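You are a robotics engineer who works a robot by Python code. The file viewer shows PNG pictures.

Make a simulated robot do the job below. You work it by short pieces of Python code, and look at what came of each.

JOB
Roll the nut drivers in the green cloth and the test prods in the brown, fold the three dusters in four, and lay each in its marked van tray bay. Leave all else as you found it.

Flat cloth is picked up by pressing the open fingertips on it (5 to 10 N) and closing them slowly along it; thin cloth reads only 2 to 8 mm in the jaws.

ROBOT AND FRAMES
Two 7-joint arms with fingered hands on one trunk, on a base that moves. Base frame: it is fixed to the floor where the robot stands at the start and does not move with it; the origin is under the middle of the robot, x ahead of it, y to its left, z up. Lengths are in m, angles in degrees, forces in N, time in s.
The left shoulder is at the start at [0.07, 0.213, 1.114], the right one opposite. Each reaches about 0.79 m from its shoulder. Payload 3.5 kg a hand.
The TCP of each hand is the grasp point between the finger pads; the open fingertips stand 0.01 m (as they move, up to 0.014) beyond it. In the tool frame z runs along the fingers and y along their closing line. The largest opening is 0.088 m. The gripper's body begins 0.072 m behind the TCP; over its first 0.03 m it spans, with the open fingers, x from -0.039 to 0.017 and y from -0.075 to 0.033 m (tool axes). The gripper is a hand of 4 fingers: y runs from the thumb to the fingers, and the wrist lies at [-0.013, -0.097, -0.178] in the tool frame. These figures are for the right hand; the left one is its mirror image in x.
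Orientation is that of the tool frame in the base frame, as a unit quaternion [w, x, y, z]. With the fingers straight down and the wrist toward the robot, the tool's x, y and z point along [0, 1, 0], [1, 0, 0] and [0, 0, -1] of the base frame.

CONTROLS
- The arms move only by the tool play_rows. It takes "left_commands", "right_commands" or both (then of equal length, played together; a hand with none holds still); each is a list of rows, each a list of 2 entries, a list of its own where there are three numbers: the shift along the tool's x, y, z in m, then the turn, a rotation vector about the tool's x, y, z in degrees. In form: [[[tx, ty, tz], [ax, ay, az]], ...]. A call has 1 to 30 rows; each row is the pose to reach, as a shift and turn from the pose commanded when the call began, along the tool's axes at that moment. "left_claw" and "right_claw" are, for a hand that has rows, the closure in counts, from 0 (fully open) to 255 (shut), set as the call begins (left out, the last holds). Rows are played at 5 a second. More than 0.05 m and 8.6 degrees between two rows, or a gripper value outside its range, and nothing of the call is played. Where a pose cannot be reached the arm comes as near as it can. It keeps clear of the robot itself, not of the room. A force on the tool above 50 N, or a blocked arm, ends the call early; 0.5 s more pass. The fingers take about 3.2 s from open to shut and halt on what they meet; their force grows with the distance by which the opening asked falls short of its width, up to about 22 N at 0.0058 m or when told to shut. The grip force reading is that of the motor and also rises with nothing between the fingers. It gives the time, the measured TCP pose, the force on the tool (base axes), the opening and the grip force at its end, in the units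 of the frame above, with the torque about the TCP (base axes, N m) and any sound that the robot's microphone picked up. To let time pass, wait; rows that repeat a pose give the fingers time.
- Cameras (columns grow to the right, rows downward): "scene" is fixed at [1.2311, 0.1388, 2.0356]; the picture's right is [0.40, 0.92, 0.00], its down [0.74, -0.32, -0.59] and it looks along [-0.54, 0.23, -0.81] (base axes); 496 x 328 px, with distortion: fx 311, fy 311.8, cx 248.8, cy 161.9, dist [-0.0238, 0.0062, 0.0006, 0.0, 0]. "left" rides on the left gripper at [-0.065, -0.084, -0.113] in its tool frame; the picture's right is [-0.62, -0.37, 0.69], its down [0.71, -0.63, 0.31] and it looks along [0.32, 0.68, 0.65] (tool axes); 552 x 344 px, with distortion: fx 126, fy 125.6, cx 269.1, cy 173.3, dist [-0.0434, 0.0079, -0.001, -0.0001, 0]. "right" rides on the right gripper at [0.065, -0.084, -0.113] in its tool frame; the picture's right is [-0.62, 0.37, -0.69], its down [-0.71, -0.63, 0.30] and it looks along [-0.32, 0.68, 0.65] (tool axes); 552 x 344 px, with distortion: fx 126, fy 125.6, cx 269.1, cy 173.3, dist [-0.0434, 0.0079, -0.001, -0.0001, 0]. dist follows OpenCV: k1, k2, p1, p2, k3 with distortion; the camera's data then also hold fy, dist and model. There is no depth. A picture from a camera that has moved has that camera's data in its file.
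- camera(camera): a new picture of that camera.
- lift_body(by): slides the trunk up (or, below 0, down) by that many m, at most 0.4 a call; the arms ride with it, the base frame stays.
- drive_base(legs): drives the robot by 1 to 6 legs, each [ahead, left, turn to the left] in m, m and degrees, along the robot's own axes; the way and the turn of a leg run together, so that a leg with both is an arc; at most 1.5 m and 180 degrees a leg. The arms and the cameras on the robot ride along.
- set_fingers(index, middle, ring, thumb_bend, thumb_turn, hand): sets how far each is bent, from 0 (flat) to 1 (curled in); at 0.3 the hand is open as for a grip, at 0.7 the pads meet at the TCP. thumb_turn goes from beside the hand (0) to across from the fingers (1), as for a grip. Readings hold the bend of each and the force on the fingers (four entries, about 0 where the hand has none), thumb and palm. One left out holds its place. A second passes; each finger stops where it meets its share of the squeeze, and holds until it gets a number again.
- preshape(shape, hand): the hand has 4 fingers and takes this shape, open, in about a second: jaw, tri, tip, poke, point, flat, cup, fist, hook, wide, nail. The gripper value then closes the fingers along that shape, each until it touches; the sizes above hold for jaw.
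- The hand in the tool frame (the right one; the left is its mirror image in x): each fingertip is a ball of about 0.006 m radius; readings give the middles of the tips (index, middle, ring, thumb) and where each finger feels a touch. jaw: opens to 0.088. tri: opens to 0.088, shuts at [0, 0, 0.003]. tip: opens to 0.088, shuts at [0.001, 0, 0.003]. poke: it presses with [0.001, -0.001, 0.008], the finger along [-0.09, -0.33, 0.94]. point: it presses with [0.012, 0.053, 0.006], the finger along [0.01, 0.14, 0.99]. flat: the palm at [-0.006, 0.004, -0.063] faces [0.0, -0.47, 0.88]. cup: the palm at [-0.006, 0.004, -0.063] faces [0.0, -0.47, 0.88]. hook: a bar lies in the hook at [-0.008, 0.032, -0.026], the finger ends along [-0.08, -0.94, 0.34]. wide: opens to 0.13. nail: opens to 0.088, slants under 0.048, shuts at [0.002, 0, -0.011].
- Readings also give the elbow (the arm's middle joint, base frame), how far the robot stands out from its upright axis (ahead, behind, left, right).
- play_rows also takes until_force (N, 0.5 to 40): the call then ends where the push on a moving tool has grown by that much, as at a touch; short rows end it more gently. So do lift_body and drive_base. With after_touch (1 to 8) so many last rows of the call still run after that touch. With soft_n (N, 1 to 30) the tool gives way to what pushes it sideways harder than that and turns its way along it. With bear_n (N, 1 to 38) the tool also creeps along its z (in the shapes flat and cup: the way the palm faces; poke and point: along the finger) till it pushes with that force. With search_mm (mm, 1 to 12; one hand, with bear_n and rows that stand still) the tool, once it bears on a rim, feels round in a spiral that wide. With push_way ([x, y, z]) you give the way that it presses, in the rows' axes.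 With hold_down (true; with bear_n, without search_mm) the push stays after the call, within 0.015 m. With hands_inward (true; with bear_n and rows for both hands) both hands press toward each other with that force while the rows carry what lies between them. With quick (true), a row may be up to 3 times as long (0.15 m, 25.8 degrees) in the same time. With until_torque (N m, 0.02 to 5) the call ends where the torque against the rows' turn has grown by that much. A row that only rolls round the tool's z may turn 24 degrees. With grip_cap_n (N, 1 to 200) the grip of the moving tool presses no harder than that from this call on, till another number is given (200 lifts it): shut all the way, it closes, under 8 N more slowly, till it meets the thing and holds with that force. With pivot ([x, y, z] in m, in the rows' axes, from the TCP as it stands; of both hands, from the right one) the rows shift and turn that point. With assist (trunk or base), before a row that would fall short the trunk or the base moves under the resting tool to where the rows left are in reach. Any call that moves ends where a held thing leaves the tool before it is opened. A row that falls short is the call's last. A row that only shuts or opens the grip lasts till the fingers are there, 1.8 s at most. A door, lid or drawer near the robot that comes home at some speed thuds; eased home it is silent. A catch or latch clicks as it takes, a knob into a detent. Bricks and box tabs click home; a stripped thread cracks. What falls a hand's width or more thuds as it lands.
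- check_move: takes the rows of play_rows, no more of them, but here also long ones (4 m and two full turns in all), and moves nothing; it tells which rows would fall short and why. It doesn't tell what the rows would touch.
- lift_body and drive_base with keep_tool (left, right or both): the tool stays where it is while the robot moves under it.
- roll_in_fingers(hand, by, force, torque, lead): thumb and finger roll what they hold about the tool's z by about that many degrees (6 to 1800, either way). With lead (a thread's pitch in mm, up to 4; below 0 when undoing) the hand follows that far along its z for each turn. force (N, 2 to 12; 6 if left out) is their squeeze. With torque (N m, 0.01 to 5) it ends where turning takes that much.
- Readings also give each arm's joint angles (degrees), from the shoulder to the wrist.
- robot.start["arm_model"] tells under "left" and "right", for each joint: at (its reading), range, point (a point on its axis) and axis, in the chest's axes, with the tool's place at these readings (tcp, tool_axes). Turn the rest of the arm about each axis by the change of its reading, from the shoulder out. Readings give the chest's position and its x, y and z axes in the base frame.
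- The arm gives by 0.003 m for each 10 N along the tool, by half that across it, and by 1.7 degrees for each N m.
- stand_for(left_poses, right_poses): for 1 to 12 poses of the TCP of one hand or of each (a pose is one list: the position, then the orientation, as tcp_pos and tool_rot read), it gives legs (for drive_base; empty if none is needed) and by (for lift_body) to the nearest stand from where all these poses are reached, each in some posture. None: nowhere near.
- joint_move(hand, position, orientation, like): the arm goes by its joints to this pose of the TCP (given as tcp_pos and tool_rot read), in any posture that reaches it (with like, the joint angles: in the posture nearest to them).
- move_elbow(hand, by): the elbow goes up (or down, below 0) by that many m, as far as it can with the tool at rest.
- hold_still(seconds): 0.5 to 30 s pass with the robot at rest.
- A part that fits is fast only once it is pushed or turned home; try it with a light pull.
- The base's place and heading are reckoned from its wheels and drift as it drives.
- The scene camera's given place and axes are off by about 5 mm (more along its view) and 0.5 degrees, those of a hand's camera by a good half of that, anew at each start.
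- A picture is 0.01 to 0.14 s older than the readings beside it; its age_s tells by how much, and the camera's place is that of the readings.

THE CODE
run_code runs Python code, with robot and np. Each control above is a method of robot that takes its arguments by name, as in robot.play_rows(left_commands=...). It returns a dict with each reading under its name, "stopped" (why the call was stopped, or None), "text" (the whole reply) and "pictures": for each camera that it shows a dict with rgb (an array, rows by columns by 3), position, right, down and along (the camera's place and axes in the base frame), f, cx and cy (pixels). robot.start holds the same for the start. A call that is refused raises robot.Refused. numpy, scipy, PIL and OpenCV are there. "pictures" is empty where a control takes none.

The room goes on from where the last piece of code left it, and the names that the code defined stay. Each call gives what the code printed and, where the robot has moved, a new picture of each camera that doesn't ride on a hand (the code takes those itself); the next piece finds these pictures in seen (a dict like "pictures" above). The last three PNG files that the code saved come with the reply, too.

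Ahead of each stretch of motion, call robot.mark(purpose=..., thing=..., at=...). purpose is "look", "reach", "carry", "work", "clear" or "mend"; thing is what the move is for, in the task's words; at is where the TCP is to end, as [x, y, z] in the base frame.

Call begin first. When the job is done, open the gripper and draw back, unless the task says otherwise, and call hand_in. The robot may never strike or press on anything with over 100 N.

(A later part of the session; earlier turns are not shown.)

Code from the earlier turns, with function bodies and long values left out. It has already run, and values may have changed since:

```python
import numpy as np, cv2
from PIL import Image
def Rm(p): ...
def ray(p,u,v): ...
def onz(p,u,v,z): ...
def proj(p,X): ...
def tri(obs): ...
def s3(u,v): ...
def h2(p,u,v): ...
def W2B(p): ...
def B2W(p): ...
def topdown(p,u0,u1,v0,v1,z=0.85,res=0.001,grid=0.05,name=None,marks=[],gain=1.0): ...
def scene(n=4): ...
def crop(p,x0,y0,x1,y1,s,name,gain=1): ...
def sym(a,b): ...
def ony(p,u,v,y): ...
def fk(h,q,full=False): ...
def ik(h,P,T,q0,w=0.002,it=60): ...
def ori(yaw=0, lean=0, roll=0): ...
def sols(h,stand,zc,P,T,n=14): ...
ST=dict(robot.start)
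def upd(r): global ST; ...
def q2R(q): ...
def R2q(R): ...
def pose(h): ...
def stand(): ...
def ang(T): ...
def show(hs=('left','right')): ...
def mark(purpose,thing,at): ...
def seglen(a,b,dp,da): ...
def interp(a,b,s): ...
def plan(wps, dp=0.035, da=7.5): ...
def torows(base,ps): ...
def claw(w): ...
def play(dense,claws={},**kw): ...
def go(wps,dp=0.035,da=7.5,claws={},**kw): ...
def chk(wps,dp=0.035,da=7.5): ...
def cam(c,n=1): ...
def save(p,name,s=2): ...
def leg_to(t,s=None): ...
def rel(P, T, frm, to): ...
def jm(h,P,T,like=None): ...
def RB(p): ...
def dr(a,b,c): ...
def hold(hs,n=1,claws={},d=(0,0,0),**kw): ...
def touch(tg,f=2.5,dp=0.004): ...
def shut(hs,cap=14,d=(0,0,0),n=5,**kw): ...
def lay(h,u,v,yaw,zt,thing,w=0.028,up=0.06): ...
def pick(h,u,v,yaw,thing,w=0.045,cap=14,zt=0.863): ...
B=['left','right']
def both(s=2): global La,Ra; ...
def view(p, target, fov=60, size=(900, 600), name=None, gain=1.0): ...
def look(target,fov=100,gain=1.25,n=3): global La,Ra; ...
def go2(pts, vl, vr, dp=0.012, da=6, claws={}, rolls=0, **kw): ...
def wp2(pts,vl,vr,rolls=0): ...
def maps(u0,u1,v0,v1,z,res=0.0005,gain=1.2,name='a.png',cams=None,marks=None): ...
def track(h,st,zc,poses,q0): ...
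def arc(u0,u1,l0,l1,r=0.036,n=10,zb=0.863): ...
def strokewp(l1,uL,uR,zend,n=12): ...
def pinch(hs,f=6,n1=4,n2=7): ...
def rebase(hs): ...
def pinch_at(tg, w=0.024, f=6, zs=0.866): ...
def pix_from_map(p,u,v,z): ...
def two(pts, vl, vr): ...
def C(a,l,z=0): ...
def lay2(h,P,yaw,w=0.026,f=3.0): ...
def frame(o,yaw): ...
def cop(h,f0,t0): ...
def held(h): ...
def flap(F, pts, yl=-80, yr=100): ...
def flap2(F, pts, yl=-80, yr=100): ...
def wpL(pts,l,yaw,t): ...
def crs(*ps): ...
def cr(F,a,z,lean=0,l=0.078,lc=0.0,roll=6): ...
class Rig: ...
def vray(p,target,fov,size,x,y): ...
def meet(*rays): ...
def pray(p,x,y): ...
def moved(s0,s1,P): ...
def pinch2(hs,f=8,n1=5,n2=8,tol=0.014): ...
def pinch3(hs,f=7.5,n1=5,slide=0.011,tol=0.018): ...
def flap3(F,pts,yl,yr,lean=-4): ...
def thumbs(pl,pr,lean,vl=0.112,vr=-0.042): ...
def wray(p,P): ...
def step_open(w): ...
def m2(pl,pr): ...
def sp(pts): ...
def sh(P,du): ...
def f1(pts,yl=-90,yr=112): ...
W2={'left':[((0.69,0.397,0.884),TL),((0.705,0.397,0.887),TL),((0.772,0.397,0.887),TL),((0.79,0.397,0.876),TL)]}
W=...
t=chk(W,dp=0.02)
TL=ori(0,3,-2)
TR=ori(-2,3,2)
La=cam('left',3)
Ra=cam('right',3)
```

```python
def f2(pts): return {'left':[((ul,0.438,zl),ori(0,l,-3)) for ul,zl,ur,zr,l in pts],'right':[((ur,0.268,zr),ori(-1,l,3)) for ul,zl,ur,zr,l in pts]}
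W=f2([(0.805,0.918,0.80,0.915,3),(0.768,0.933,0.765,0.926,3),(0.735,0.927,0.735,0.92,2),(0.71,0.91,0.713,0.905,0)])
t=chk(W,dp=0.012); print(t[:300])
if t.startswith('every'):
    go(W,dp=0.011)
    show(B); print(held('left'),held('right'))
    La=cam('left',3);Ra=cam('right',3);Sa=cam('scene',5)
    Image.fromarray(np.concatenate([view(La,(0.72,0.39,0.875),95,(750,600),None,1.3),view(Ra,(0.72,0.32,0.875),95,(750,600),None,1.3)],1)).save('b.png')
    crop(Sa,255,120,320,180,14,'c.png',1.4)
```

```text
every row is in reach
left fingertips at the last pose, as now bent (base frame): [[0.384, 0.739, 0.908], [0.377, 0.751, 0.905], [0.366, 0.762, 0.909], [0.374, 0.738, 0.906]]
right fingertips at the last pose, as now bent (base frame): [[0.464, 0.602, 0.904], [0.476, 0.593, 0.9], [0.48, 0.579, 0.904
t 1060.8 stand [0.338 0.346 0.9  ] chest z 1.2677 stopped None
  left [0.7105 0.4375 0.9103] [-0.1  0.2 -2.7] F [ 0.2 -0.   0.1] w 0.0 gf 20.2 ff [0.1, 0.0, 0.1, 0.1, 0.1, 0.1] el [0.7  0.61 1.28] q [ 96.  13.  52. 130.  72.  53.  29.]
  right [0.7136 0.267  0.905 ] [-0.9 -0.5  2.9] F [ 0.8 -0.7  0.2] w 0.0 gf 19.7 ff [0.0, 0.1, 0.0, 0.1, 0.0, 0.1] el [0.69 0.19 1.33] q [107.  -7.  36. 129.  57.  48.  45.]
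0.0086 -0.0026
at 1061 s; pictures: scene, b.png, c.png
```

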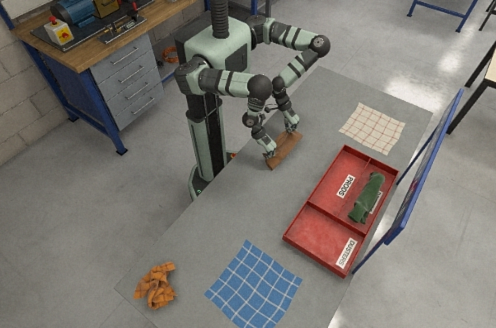

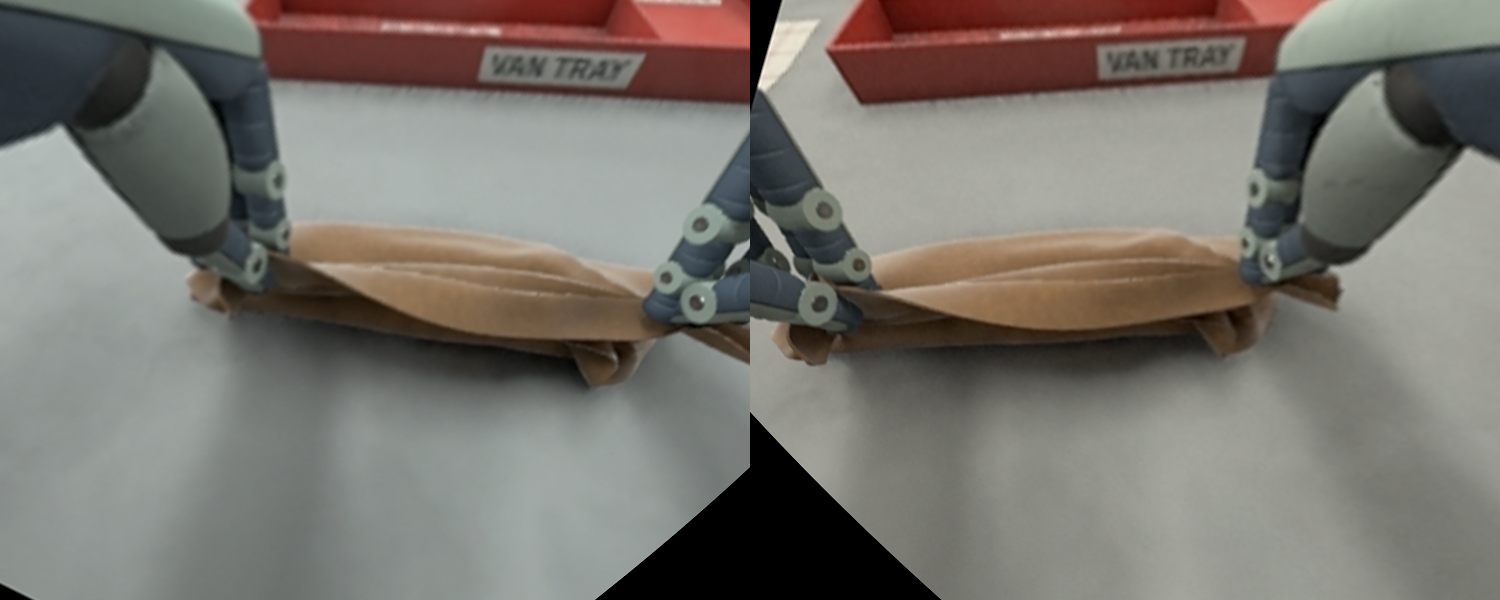

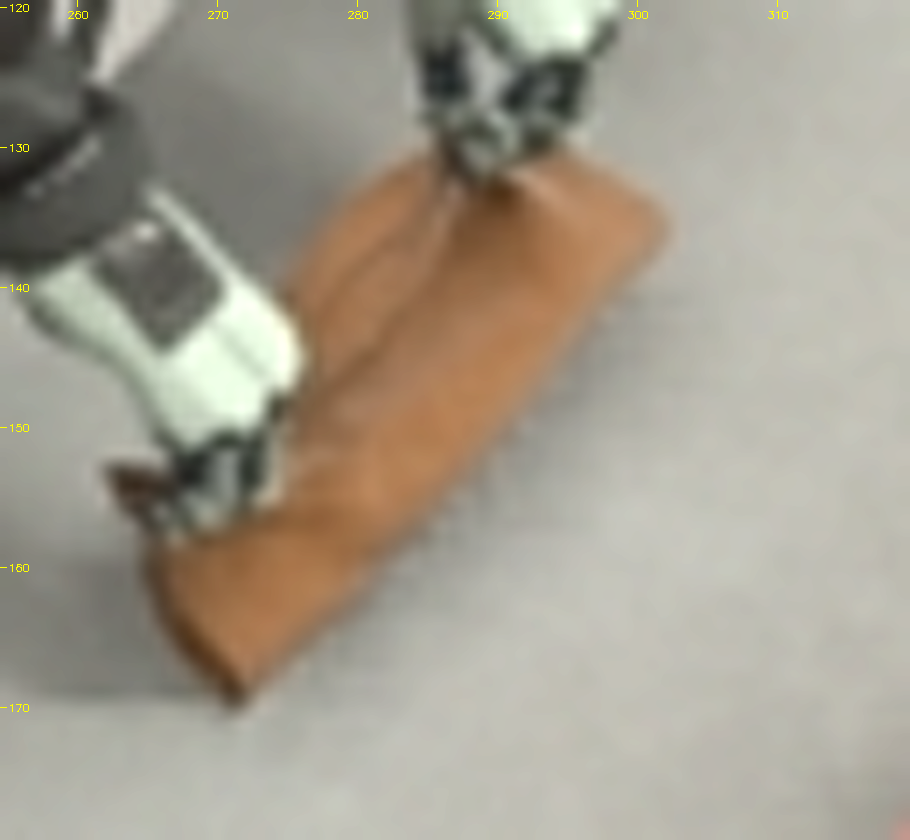

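```python
for q in [(271.5,170),(302,136),(285,156)]: print(B2W(onz(Sa,*q,0.864)).round(3))
for h in B: print(h,proj(Sa,W2B(pose(h)[0])))
maps(0.64,0.84,0.21,0.52,0.86,res=0.0004,name='a.png',gain=1.3)
print(meet(vray(La,(0.72,0.39,0.875),95,(750,600),597,386),vray(Ra,(0.72,0.32,0.875),95,(750,600),472,354)))
print(meet(vray(La,(0.72,0.39,0.875),95,(750,600),228,312),vray(Ra,(0.72,0.32,0.875),95,(750,600),72,362)))
print(meet(vray(La,(0.72,0.39,0.875),95,(750,600),550,245),vray(Ra,(0.72,0.32,0.875),95,(750,600),425,232)))
```

```text
Traceback (most recent call last):
  File "code238", line 1, in <module>
    for q in [(271.5,170),(302,136),(285,156)]: print(B2W(onz(Sa,*q,0.864)).round(3))
                                                          ~~~^^^^^^^^^^^^^
  File "code2", line 9, in onz
    d=ray(p,u,v); o=np.array(p['position']); return o+d*(z-o[2])/d[2]
  File "code2", line 6, in ray
    n=cv2.undistortPointsIter(np.array([[[u,v]]],float),K(p),np.array(p['dist'],float),None,None,(3,100,1e-9))[0,0]
                                                        ~^^^
TypeError: frame.<locals>.F() missing 2 required positional arguments: 'l' and 'z'
at 1061 s; pictures: none, as the robot has not moved
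```

```python
def Kmat(p): return np.array([[p['f'],0,p['cx']],[0,p.get('fy',p['f']),p['cy']],[0,0,1.]])
def ray(p,u,v):
    n=cv2.undistortPointsIter(np.array([[[u,v]]],float),Kmat(p),np.array(p['dist'],float),None,None,(3,100,1e-9))[0,0]
    d=Rm(p).T@np.array([n[0],n[1],1.]); return d/np.linalg.norm(d)
for q in [(271.5,170),(302,136),(285,156)]: print(B2W(onz(Sa,*q,0.864)).round(3))
for h in B: print(h,proj(Sa,W2B(pose(h)[0])))
maps(0.64,0.84,0.21,0.52,0.86,res=0.0004,name='a.png',gain=1.3)
print(meet(vray(La,(0.72,0.39,0.875),95,(750,600),597,386),vray(Ra,(0.72,0.32,0.875),95,(750,600),472,354)))
print(meet(vray(La,(0.72,0.39,0.875),95,(750,600),228,312),vray(Ra,(0.72,0.32,0.875),95,(750,600),72,362)))
print(meet(vray(La,(0.72,0.39,0.875),95,(750,600),550,245),vray(Ra,(0.72,0.32,0.875),95,(750,600),425,232)))
```

```text
[0.743 0.199 0.864]
[0.756 0.458 0.864]
[0.752 0.303 0.864]
left [[292.95802936 128.21174477]]
right [[274.6201871  151.83075876]]
(array([0.6969, 0.2705, 0.8513]), [0.0002, 0.0002])
(array([0.7059, 0.468 , 0.8653]), [0.002, 0.002])
(array([0.7939, 0.2792, 0.8451]), [0.0029, 0.0029])
at 1061 s; pictures: a.png
```

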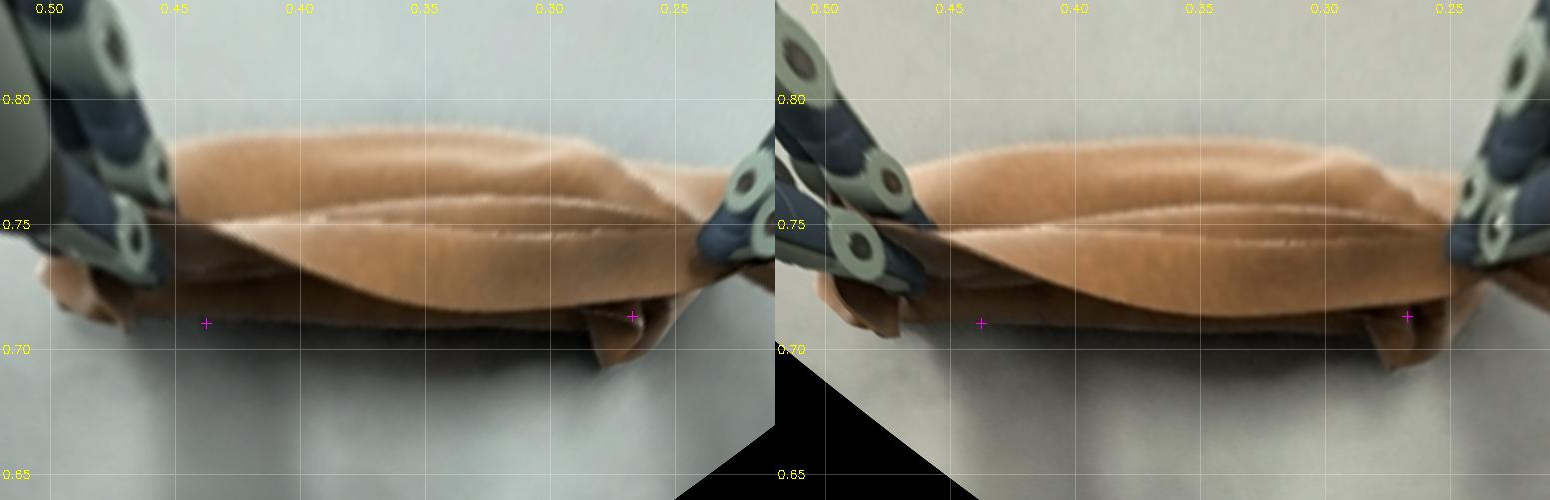

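```python
W=f2([(0.697,0.895,0.70,0.895,0),(0.687,0.877,0.69,0.88,0)])
t=chk(W,dp=0.008); print(t[:300])
if t.startswith('every'):
    go(W,dp=0.007,until_force=3)
    show(B); print(held('left'),held('right'))
    Sa=cam('scene',5); crop(Sa,255,120,320,180,14,'c.png',1.4)
    mark('clear','brown cloth',(0.685,0.355,0.91))
    hold(B,3,{h:claw(0.02) for h in B},d=(-0.005,0,0))
    go(f2([(0.68,0.91,0.684,0.91,0)]),dp=0.012)
    La=cam('left',3);Ra=cam('right',3)
    Image.fromarray(np.concatenate([view(La,(0.72,0.39,0.865),95,(750,600),None,1.3),view(Ra,(0.72,0.32,0.865),95,(750,600),None,1.3)],1)).save('b.png')
    maps(0.64,0.84,0.21,0.52,0.86,res=0.0004,name='a.png',gain=1.3)
```

```text
every row is in reach
left fingertips at the last pose, as now bent (base frame): [[0.364, 0.727, 0.874], [0.357, 0.739, 0.871], [0.345, 0.75, 0.876], [0.354, 0.726, 0.873]]
right fingertips at the last pose, as now bent (base frame): [[0.443, 0.59, 0.879], [0.455, 0.581, 0.875], [0.459, 0.567, 0.87
t 1062.9 stand [0.338 0.346 0.9  ] chest z 1.2683 stopped None
  left [0.6867 0.4376 0.877 ] [-0.3 -0.1 -3.2] F [ 0.3 -0.1  0. ] w 0.0 gf 20.2 ff [0.0, 0.0, 0.0, 0.1, 0.0, 0.0] el [0.7  0.56 1.26] q [ 93.   4.  42. 129.  70.  59.  40.]
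  right [0.6897 0.2679 0.8796] [-0.9  0.4  3. ] F [ 0.9 -0.9  0.4] w 0.0 gf 20.3 ff [0.0, 0.0, 0.0, 0.0, 0.0, 0.0] el [0.69 0.21 1.3 ] q [101. -12.  34. 128.  62.  51.  53.]
0.0086 -0.0026
at 1066 s; pictures: scene, c.png, b.png, a.png
```

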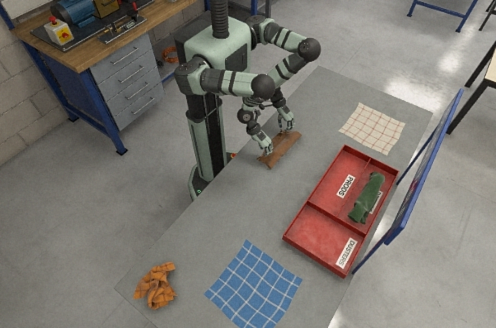

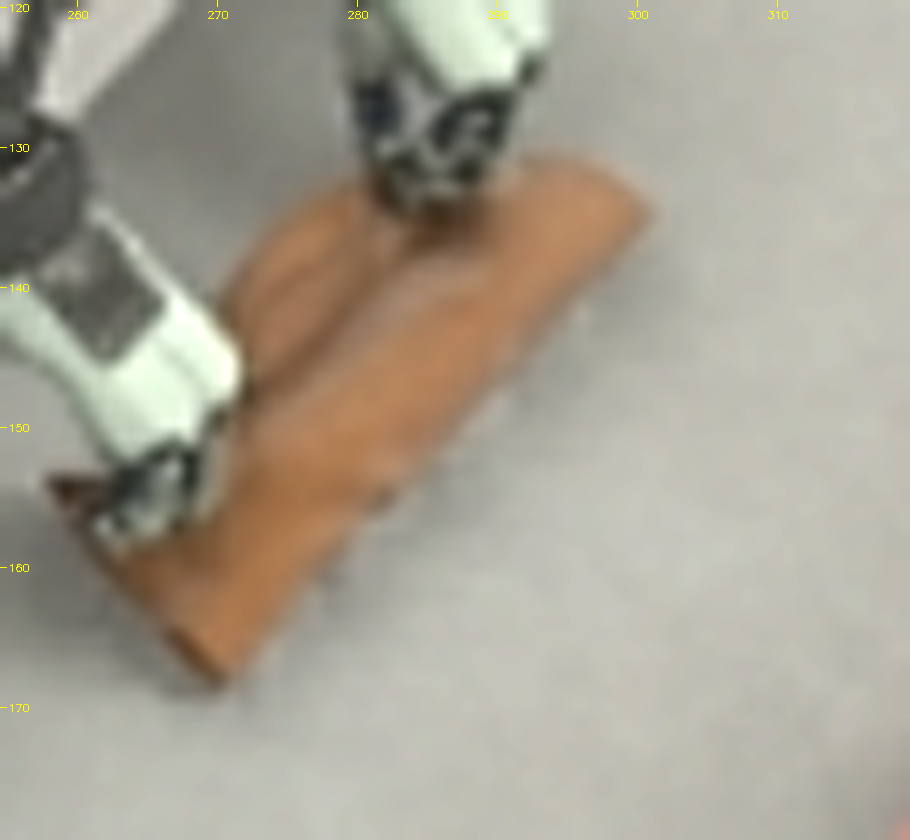

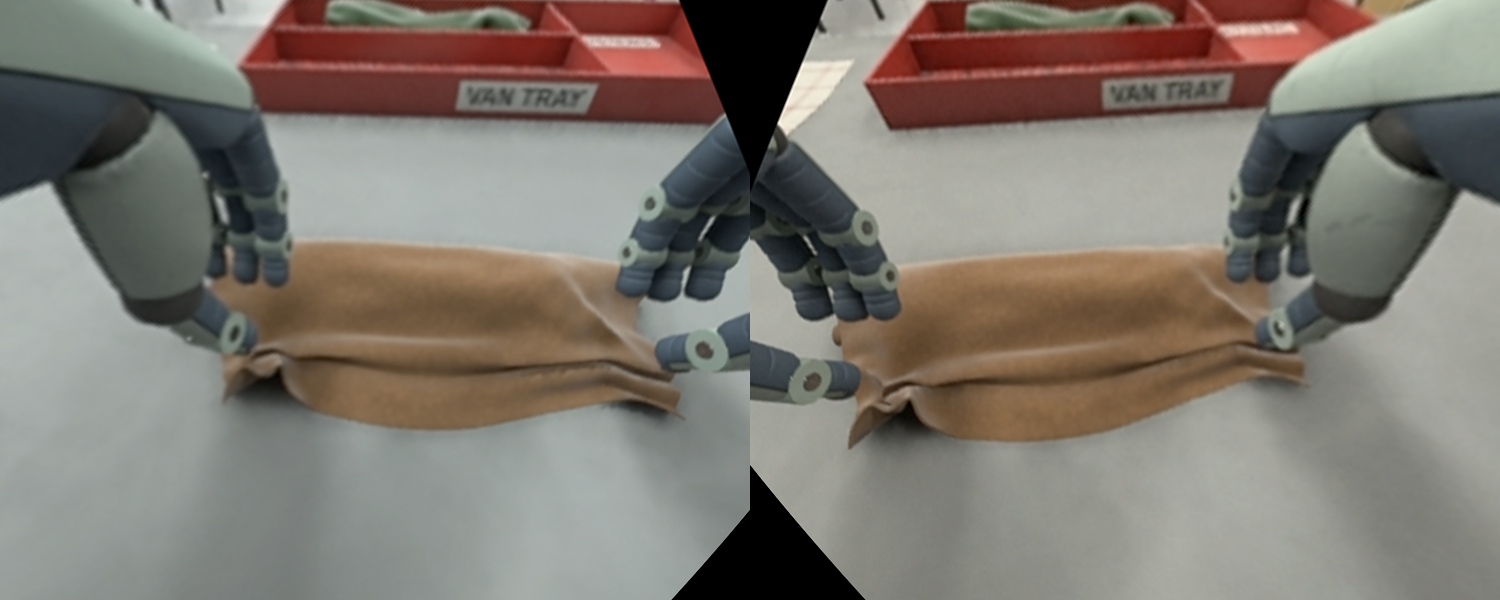

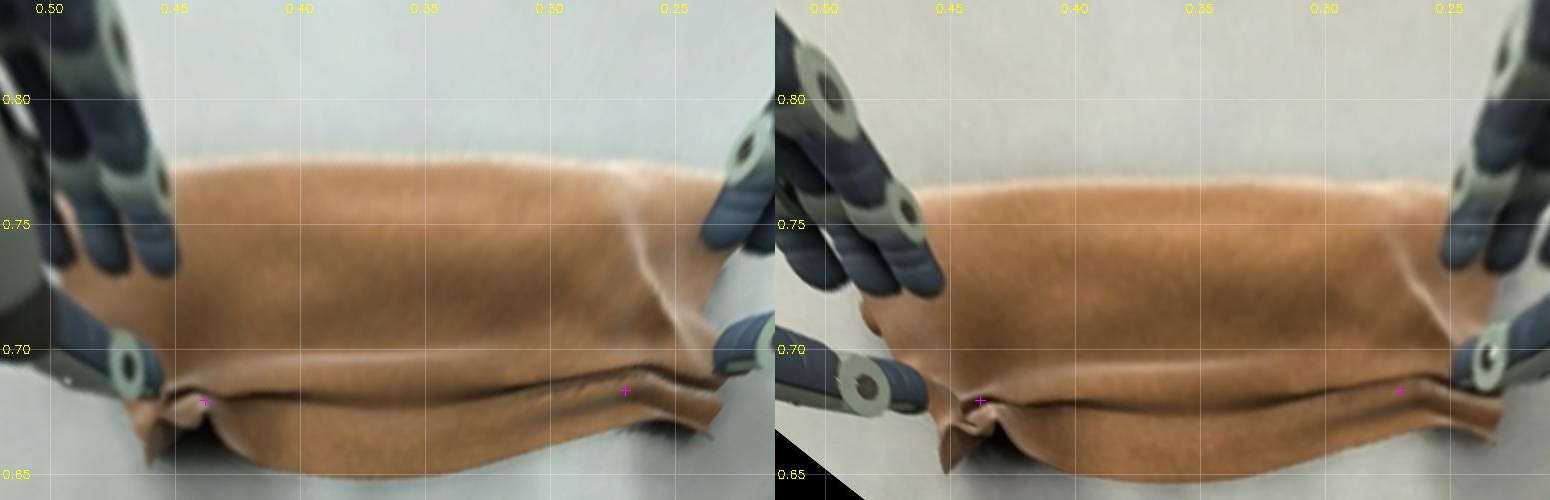

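```python
TL=ori(1,0,0)
mark('reach','brown roll',(0.732,0.353,0.863))
W={'left':[((0.705,0.40,0.915),ori(0,0,-2)),((0.731,0.353,0.897),TL)],'right':[((0.705,0.20,0.925),ori(10,0,4)),((0.74,0.12,0.94),ori(25,0,4))]}
t=chk({'left':W['left']+[((0.731,0.353,0.862),TL)],'right':W['right']+W['right'][-1:]},dp=0.02); print(t[:300])
if t.startswith('every'):
    go(W,dp=0.018,claws={'left':claw(0.07)})
    La=cam('left',3);Ra=cam('right',3)
    maps(0.64,0.84,0.21,0.52,0.866,res=0.0004,name='a.png',gain=1.3)
    go({'left':[((0.731,0.353,0.873),TL)]},dp=0.012,until_force=3)
    touch({'left':((0.731,0.353,0.8618),TL)},f=3); show(['left'])
    La=cam('left',3);Ra=cam('right',3)
    Image.fromarray(np.concatenate([view(La,(0.72,0.35,0.865),110,(750,600),None,1.3),view(Ra,(0.72,0.33,0.865),60,(750,600),None,1.3)],1)).save('b.png')
```

```text
every row is in reach
left fingertips at the last pose, as now bent (base frame): [[0.457, 0.687, 0.858], [0.45, 0.698, 0.858], [0.443, 0.711, 0.861], [0.427, 0.673, 0.859]]
right fingertips at the last pose, as now bent (base frame): [[0.575, 0.502, 0.938], [0.586, 0.495, 0.937], [0.598, 0.487, 0.9
t 1071.9 stand [0.338 0.346 0.9  ] chest z 1.2679 stopped None
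  left [0.7315 0.3523 0.8618] [ 0.8 -0.3 -0.2] F [ 0.2 -0.   0.2] w 0.07 gf 0.1 ff [0.1, 0.0, 0.0, 0.1, 0.1, 0.0] el [0.69 0.48 1.27] q [ 95. -13.  43. 109.  63.  42.  35.]
at 1072 s; pictures: scene, a.png, b.png
```

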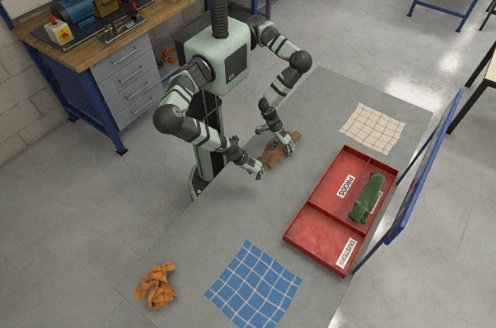

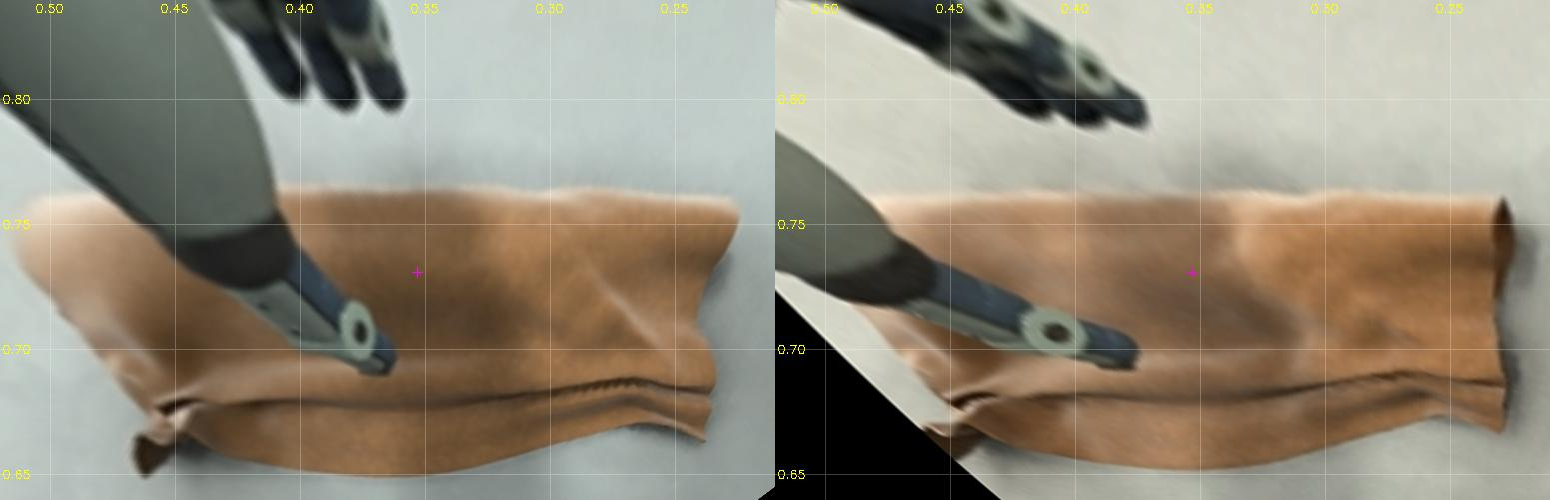

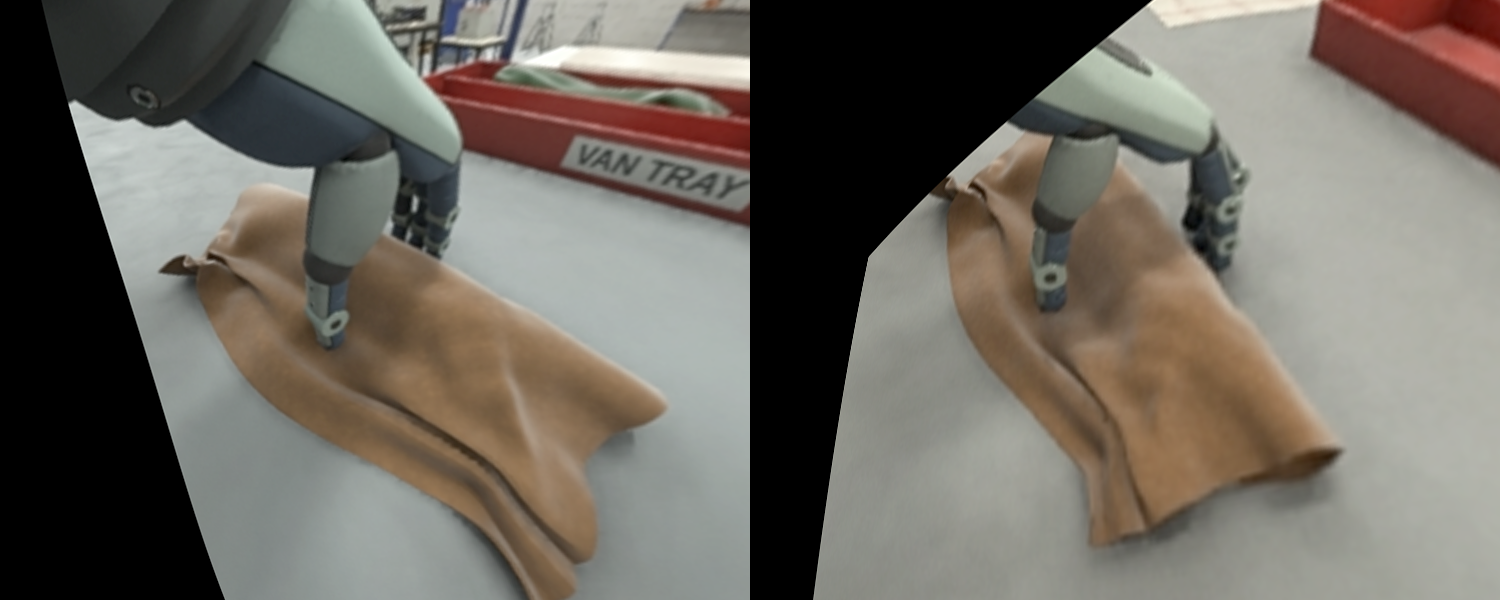

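```python
f0=np.array(ST['left_ft_force'])
r=hold(['left'],8,{'left':255},grip_cap_n=9); show(['left']); print(ST['left_fingertips'])
mark('carry','brown roll',(1.035,0.36,0.867))
go({'left':[((0.733,0.353,0.895),TL)]},dp=0.008)
r=hold(['left'],3); show(['left']); print(ST['left_fingertips'],r.get('left_mean force'),f0,ST['left_ft_torque'])
La=cam('left',3);Ra=cam('right',3);Sa=cam('scene',5)
Image.fromarray(np.concatenate([view(La,(0.72,0.35,0.885),110,(750,600),None,1.3),view(Ra,(0.73,0.32,0.885),60,(750,600),None,1.3)],1)).save('b.png')
crop(Sa,255,120,320,180,14,'c.png',1.4)
```

```text
t 1076.7 stand [0.338 0.346 0.9  ] chest z 1.2679 stopped None
  left [0.7318 0.3526 0.8636] [ 0.8 -0.4 -0.2] F [ 0.8 -0.   3.4] w 0.0063 gf 9.4 ff [0.1, 0.1, 0.0, 0.0, 0.5, 0.0] el [0.69 0.48 1.27] q [ 96. -12.  43. 109.  63.  42.  35.]
[[-0.0024, 0.0044, 0.0036], [0.0087, 0.0031, 0.0038], [0.0223, -0.0006, 0.0008], [-0.0014, -0.0262, 0.0024]]
t 1078.9 stand [0.338 0.346 0.9  ] chest z 1.2679 stopped None
  left [0.7322 0.3535 0.894 ] [ 0.8  0.5 -0. ] F [ 0.2  0.1 -0.6] w 0.0059 gf 9.1 ff [0.1, 0.0, 0.1, 0.1, 0.4, 0.1] el [0.69 0.48 1.3 ] q [101. -11.  47. 114.  65.  38.  36.]
[[-0.0024, 0.0044, 0.0036], [0.0087, 0.0031, 0.0038], [0.0223, -0.0006, 0.0008], [-0.0014, -0.0262, 0.0024]] [0.09, 0.19, -0.74] [0.2 0.1 0.2] [-0.03, 0.02, 0.01]
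at 1079 s; pictures: scene, b.png, c.png
```

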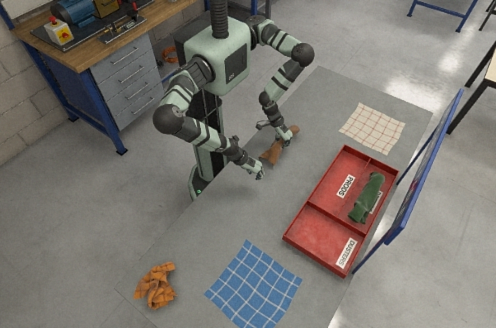

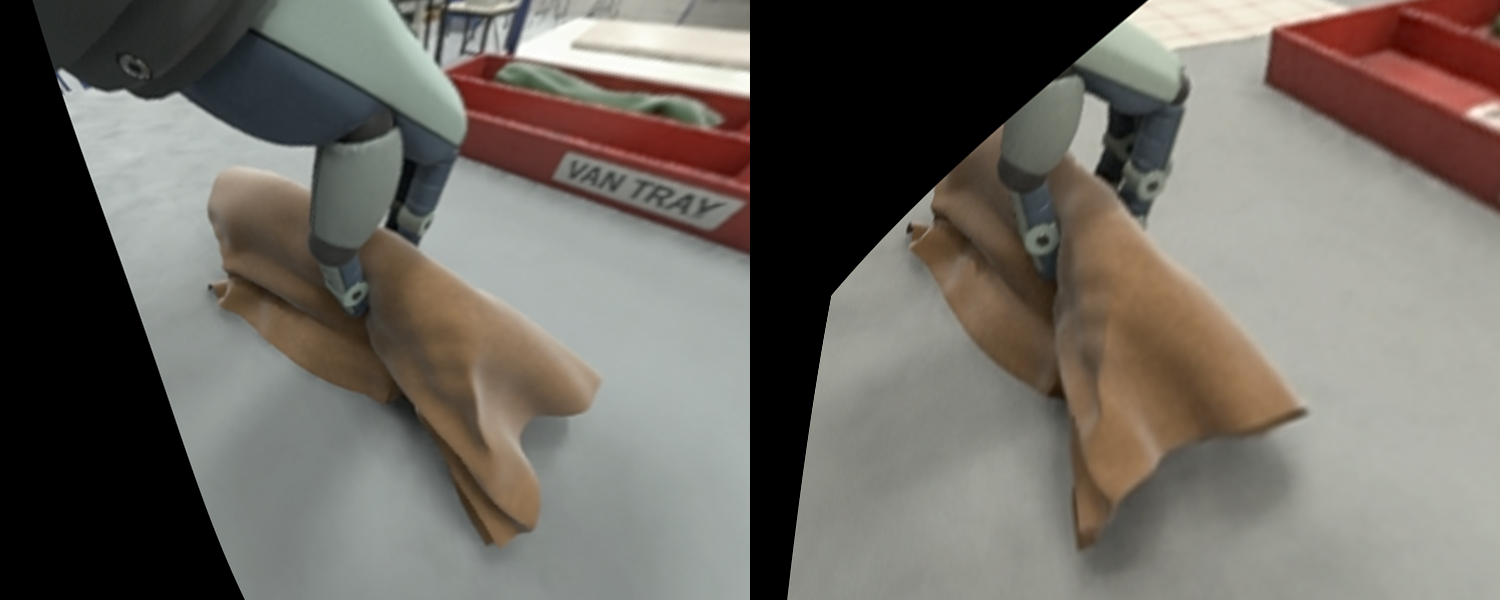

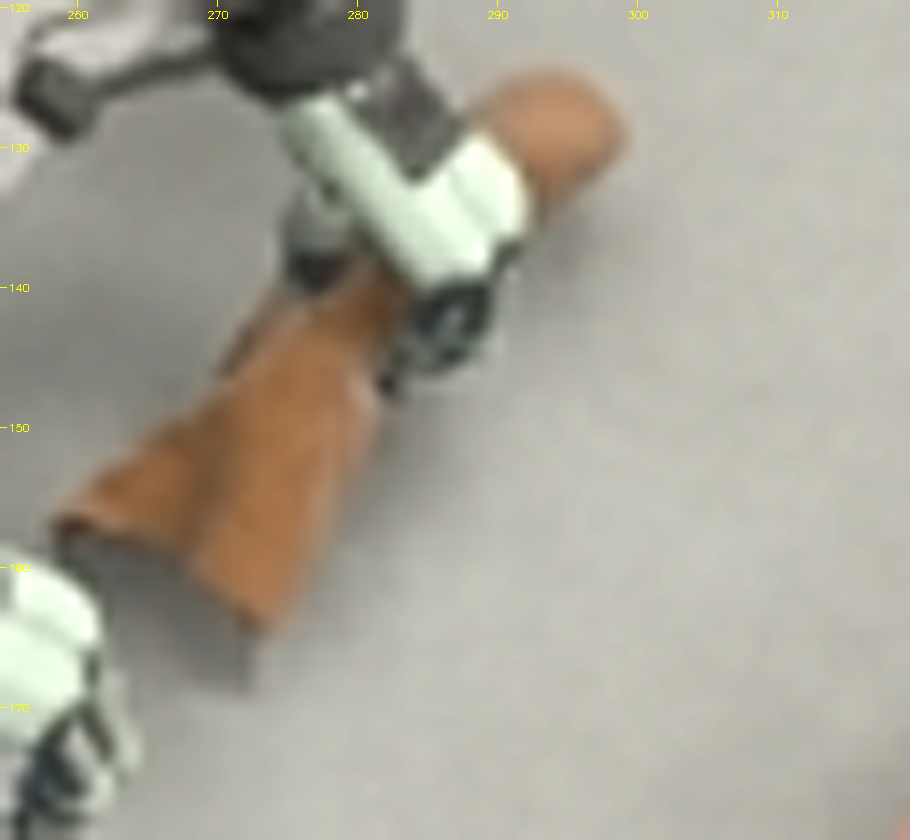

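```python
W={'left':[((0.745,0.37,0.935),ori(1,-3)),((0.80,0.425,0.97),ori(1,-10))],'right':[((0.74,0.10,0.96),ori(25,0,4)),((0.76,0.08,0.99),ori(25,-5,4))]}
t=chk(W,dp=0.02); print(t[:100])
go(W,dp=[0.012,0.018],da=4)
upd(robot.drive_base(legs=[leg_to((0.455,0.28,1.0))]))
r=hold(['left'],2); show(B); print(r.get('left_mean force'),ST['left_fingertips'])
Sa=cam('scene',3);La=cam('left',2);Ra=cam('right',2)
maps(0.88,1.28,0.0,0.60,0.895,res=0.0008,name='a.png',gain=1.2)
Image.fromarray(np.concatenate([view(La,(0.92,0.36,0.95),110,(750,600),None,1.3),view(Ra,(0.92,0.33,0.95),55,(750,600),None,1.3)],1)).save('b.png')
```

```text
every row is in reach
left fingertips at the last pose, as now bent (base frame): [[0.469, 0.779, 0.
t 1084.0 stand [0.458 0.275 0.9  ] chest z 1.2676 stopped None
  left [0.9189 0.3584 0.9698] [ 1.3 -9.9 -0.1] F [ 0.   0.  -0.5] w 0.0059 gf 9.0 ff [0.0, 0.1, 0.1, 0.0, 0.4, 0.0] el [0.8  0.49 1.36] q [113.   4.  44. 123.  60.  45.  27.]
  right [0.88   0.0137 0.9901] [25.2 -5.2  3.7] F [ 0.3 -0.7  0.1] w 0.0211 gf 0.1 ff [0.1, 0.1, 0.0, 0.0, 0.0, 0.1] el [ 0.62 -0.21  1.35] q [147.  66.   1. 130.   9.  15. -75.]
[0.12, 0.01, -0.81] [[-0.0024, 0.0044, 0.0036], [0.0087, 0.0031, 0.0038], [0.0223, -0.0006, 0.0008], [-0.0014, -0.0262, 0.0024]]
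at 1085 s; pictures: scene, a.png, b.png
```

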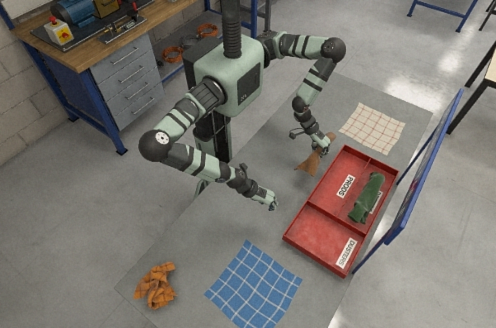

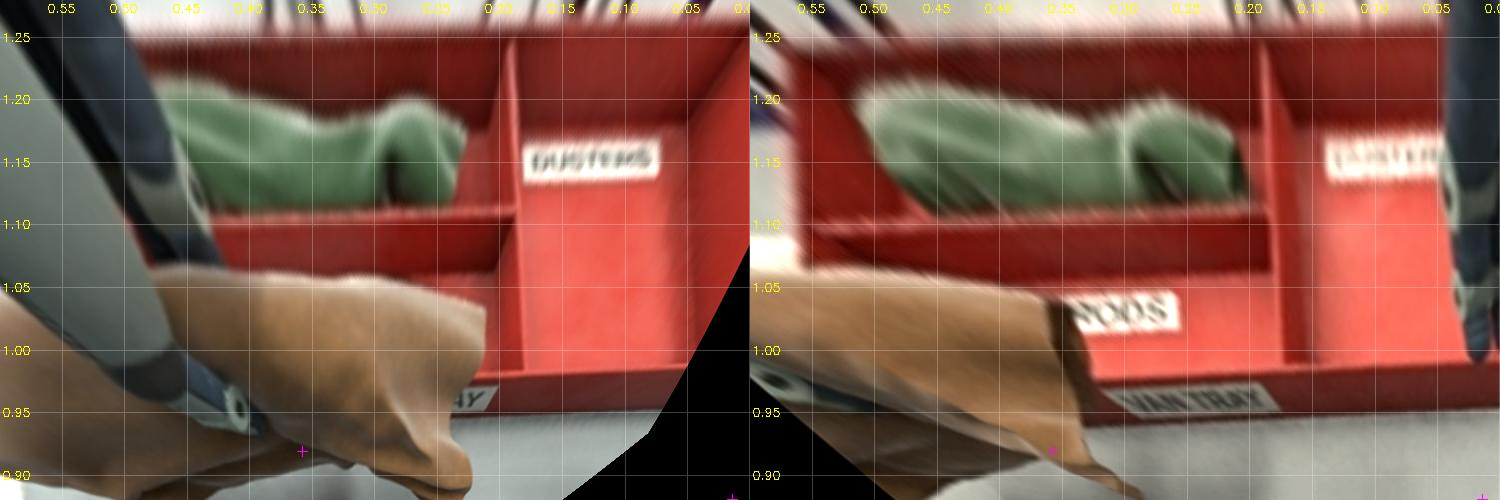

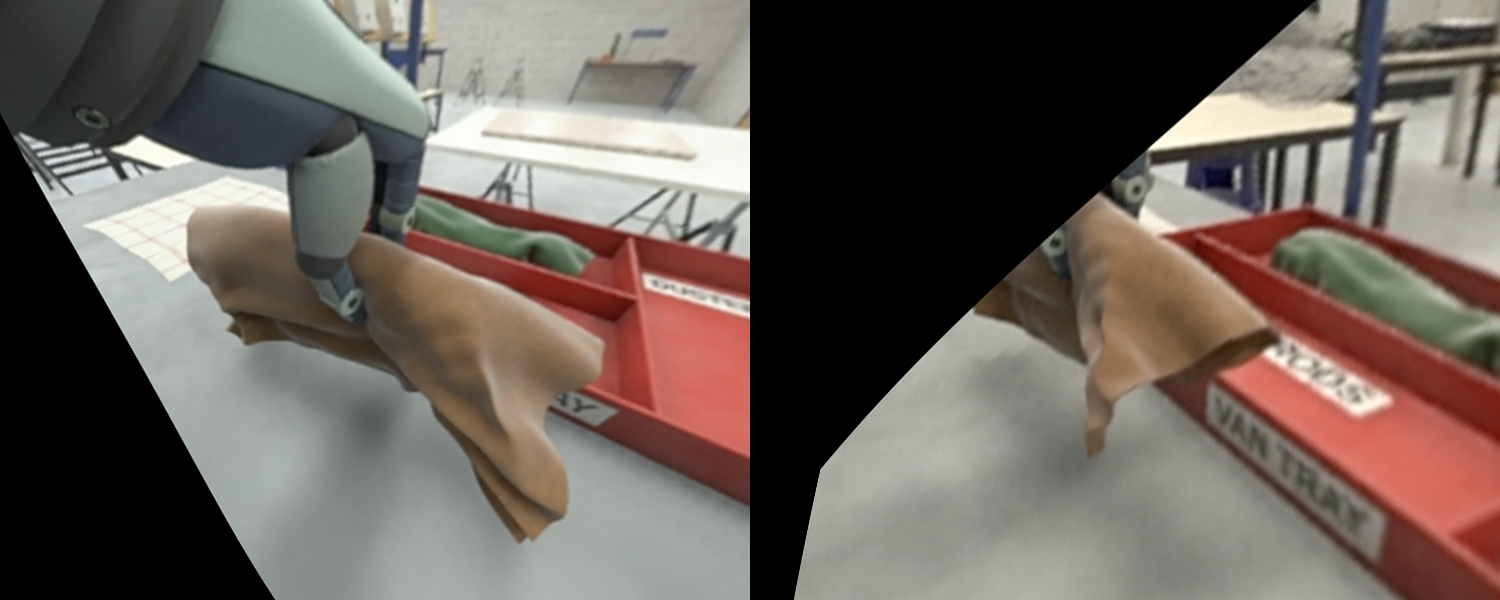

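```python
vc=0.364
pts=[(1.05,0.977,-18),(1.158,0.972,-25),(1.162,0.94,-25),(1.125,0.921,-25),(1.085,0.913,-22),(1.068,0.896,-17),(1.053,0.882,-10)]
W={'left':[((u,vc,z),ori(2,l)) for u,z,l in pts]}
t=chk(W,dp=0.03); print(t[:300])
if t.startswith('every'):
    go(W,dp=[0.025,0.025,0.013,0.011,0.011,0.008,0.008],da=4)
    show(['left'])
    Sa=cam('scene',4);La=cam('left',3);Ra=cam('right',3)
    Image.fromarray(np.concatenate([view(La,(1.04,0.35,0.87),110,(750,600),None,1.3),view(Ra,(1.05,0.32,0.87),45,(750,600),None,1.3)],1)).save('b.png')
    crop(Sa,295,135,385,225,10,'c.png',1.3)
```

```text
every row is in reach
left fingertips at the last pose, as now bent (base frame): [[0.717, 0.859, 0.879], [0.709, 0.868, 0.878], [0.698, 0.878, 0.881], [0.69, 0.844, 0.874]]
t 1091.4 stand [0.458 0.275 0.9  ] chest z 1.2671 stopped None
  left [1.0535 0.3637 0.883 ] [  2.3 -10.2  -0.1] F [1.  0.2 3. ] w 0.001 gf 7.0 ff [0.0, 0.0, 0.0, 0.0, 0.0, 0.0] el [0.82 0.49 1.28] q [98.  3. 34. 83. 30. 34. -7.]
at 1094 s; pictures: scene, b.png, c.png
```

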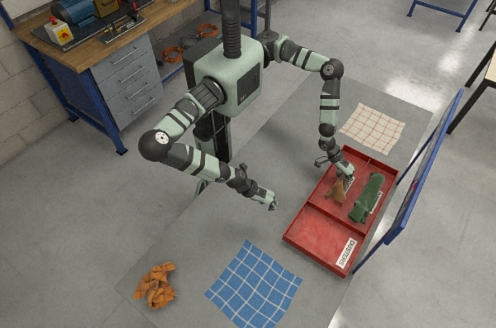

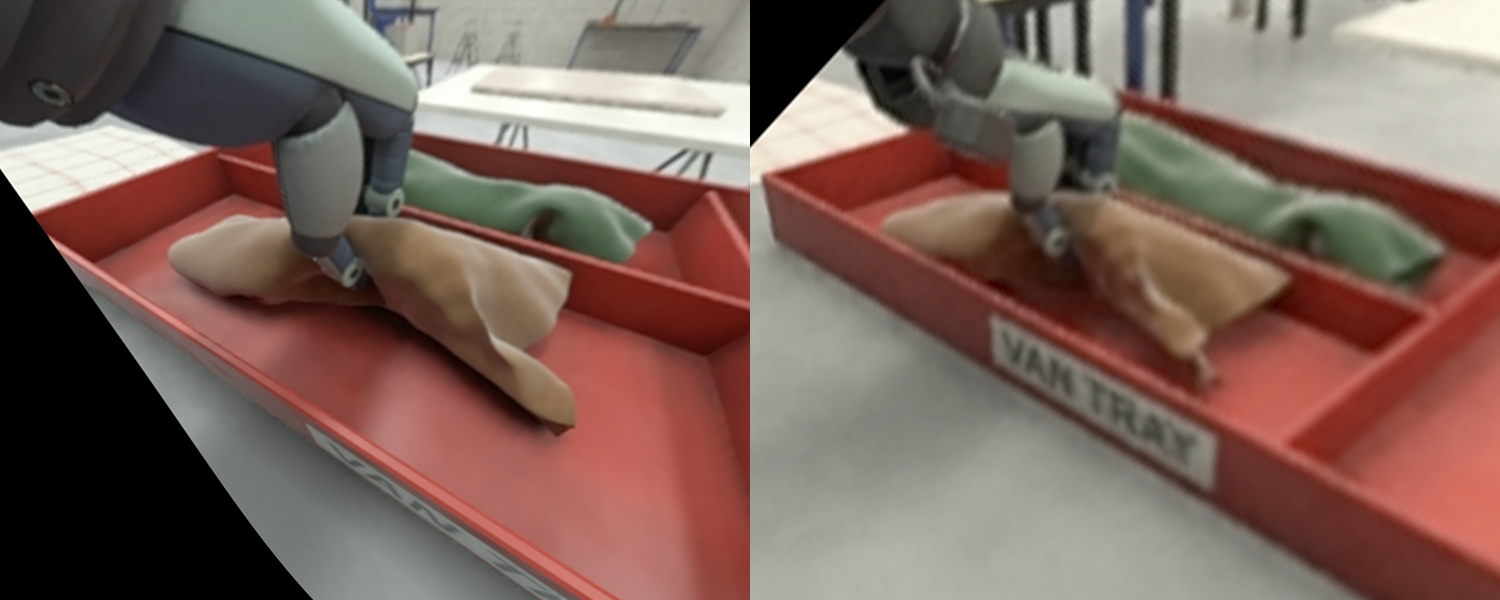

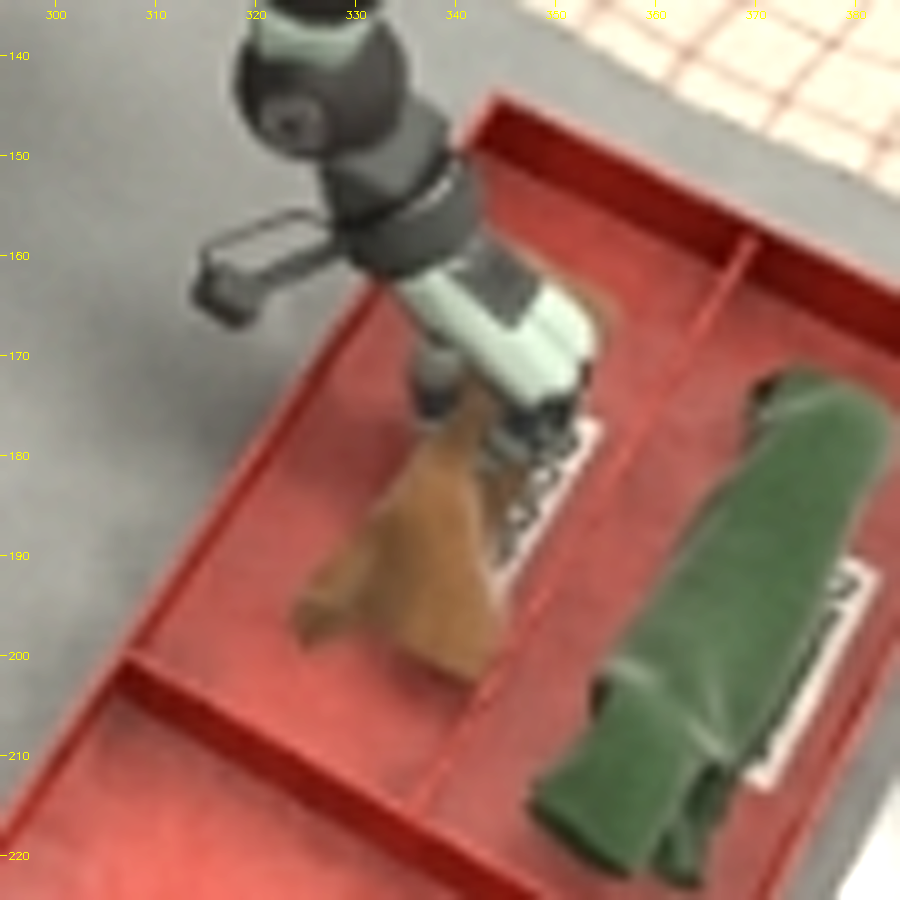

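```python
go({'left':[((1.04,vc,0.881),ori(1,-4)),((1.033,vc,0.872),ori(0,0))]},dp=0.005,da=3,until_force=4)
show(['left']); print(ST['left_fingertips'])
mark('clear','brown roll',(1.02,0.37,0.96))
P,T=pose('left')
hold(['left'],5,{'left':claw(0.052)},d=(-0.004,0,0.0))
P,T=pose('left'); show(['left'])
go({'left':[(P+[0,0,0.02],T),(P+[0,0.005,0.05],T),(P+[-0.01,0.03,0.08],T)]},dp=[0.01,0.015,0.025])
show(['left'])
Sa=cam('scene',6);La=cam('left',4);Ra=cam('right',4)
Image.fromarray(np.concatenate([view(La,(1.04,0.36,0.87),100,(750,600),None,1.3),view(Ra,(1.04,0.32,0.87),45,(750,600),None,1.3)],1)).save('b.png')
crop(Sa,295,135,385,225,10,'c.png',1.3)
topdown(La,0.94,1.14,0.17,0.57,z=0.868,res=0.0004,name='a.png',gain=1.3);
```

```text
t 1096.2 stand [0.458 0.275 0.9  ] chest z 1.267 stopped stopped in row 4 (left hand): the force on the tool changed by as much as was asked; the commanded pose now lies on the row's line, as far along as the tool got
  left [1.0435 0.3642 0.8852] [ 1.  -4.5  0.2] F [0.4 0.3 2.4] w 0.0 gf 9.0 ff [0.0, 0.0, 0.0, 0.0, 0.0, 0.1] el [0.82 0.5  1.29] q [100.   4.  34.  84.  30.  26.  -8.]
[[-0.005, -0.0022, 0.0016], [0.0092, -0.0029, 0.0023], [0.0226, -0.0012, 0.0005], [-0.0014, -0.0152, 0.0029]]
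t 1097.4 stand [0.458 0.275 0.9  ] chest z 1.267 stopped None
  left [1.0394 0.3642 0.8847] [ 1.  -3.8  0.4] F [ 0.2 -0.1  0.4] w 0.0508 gf 0.2 ff [0.0, 0.0, 0.0, 0.1, 0.1, 0.0] el [0.82 0.5  1.29] q [100.   4.  34.  84.  31.  26.  -8.]
t 1099.4 stand [0.458 0.275 0.9  ] chest z 1.267 stopped None
  left [1.0296 0.395  0.9647] [ 1.  -3.8  0.3] F [0.4 0.1 0.2] w 0.0512 gf 0.1 ff [0.1, 0.0, 0.0, 0.1, 0.0, 0.1] el [0.8  0.53 1.36] q [114.  11.  35.  98.  34.  24.  -7.]
at 1099 s; pictures: scene, b.png, c.png, a.png
```

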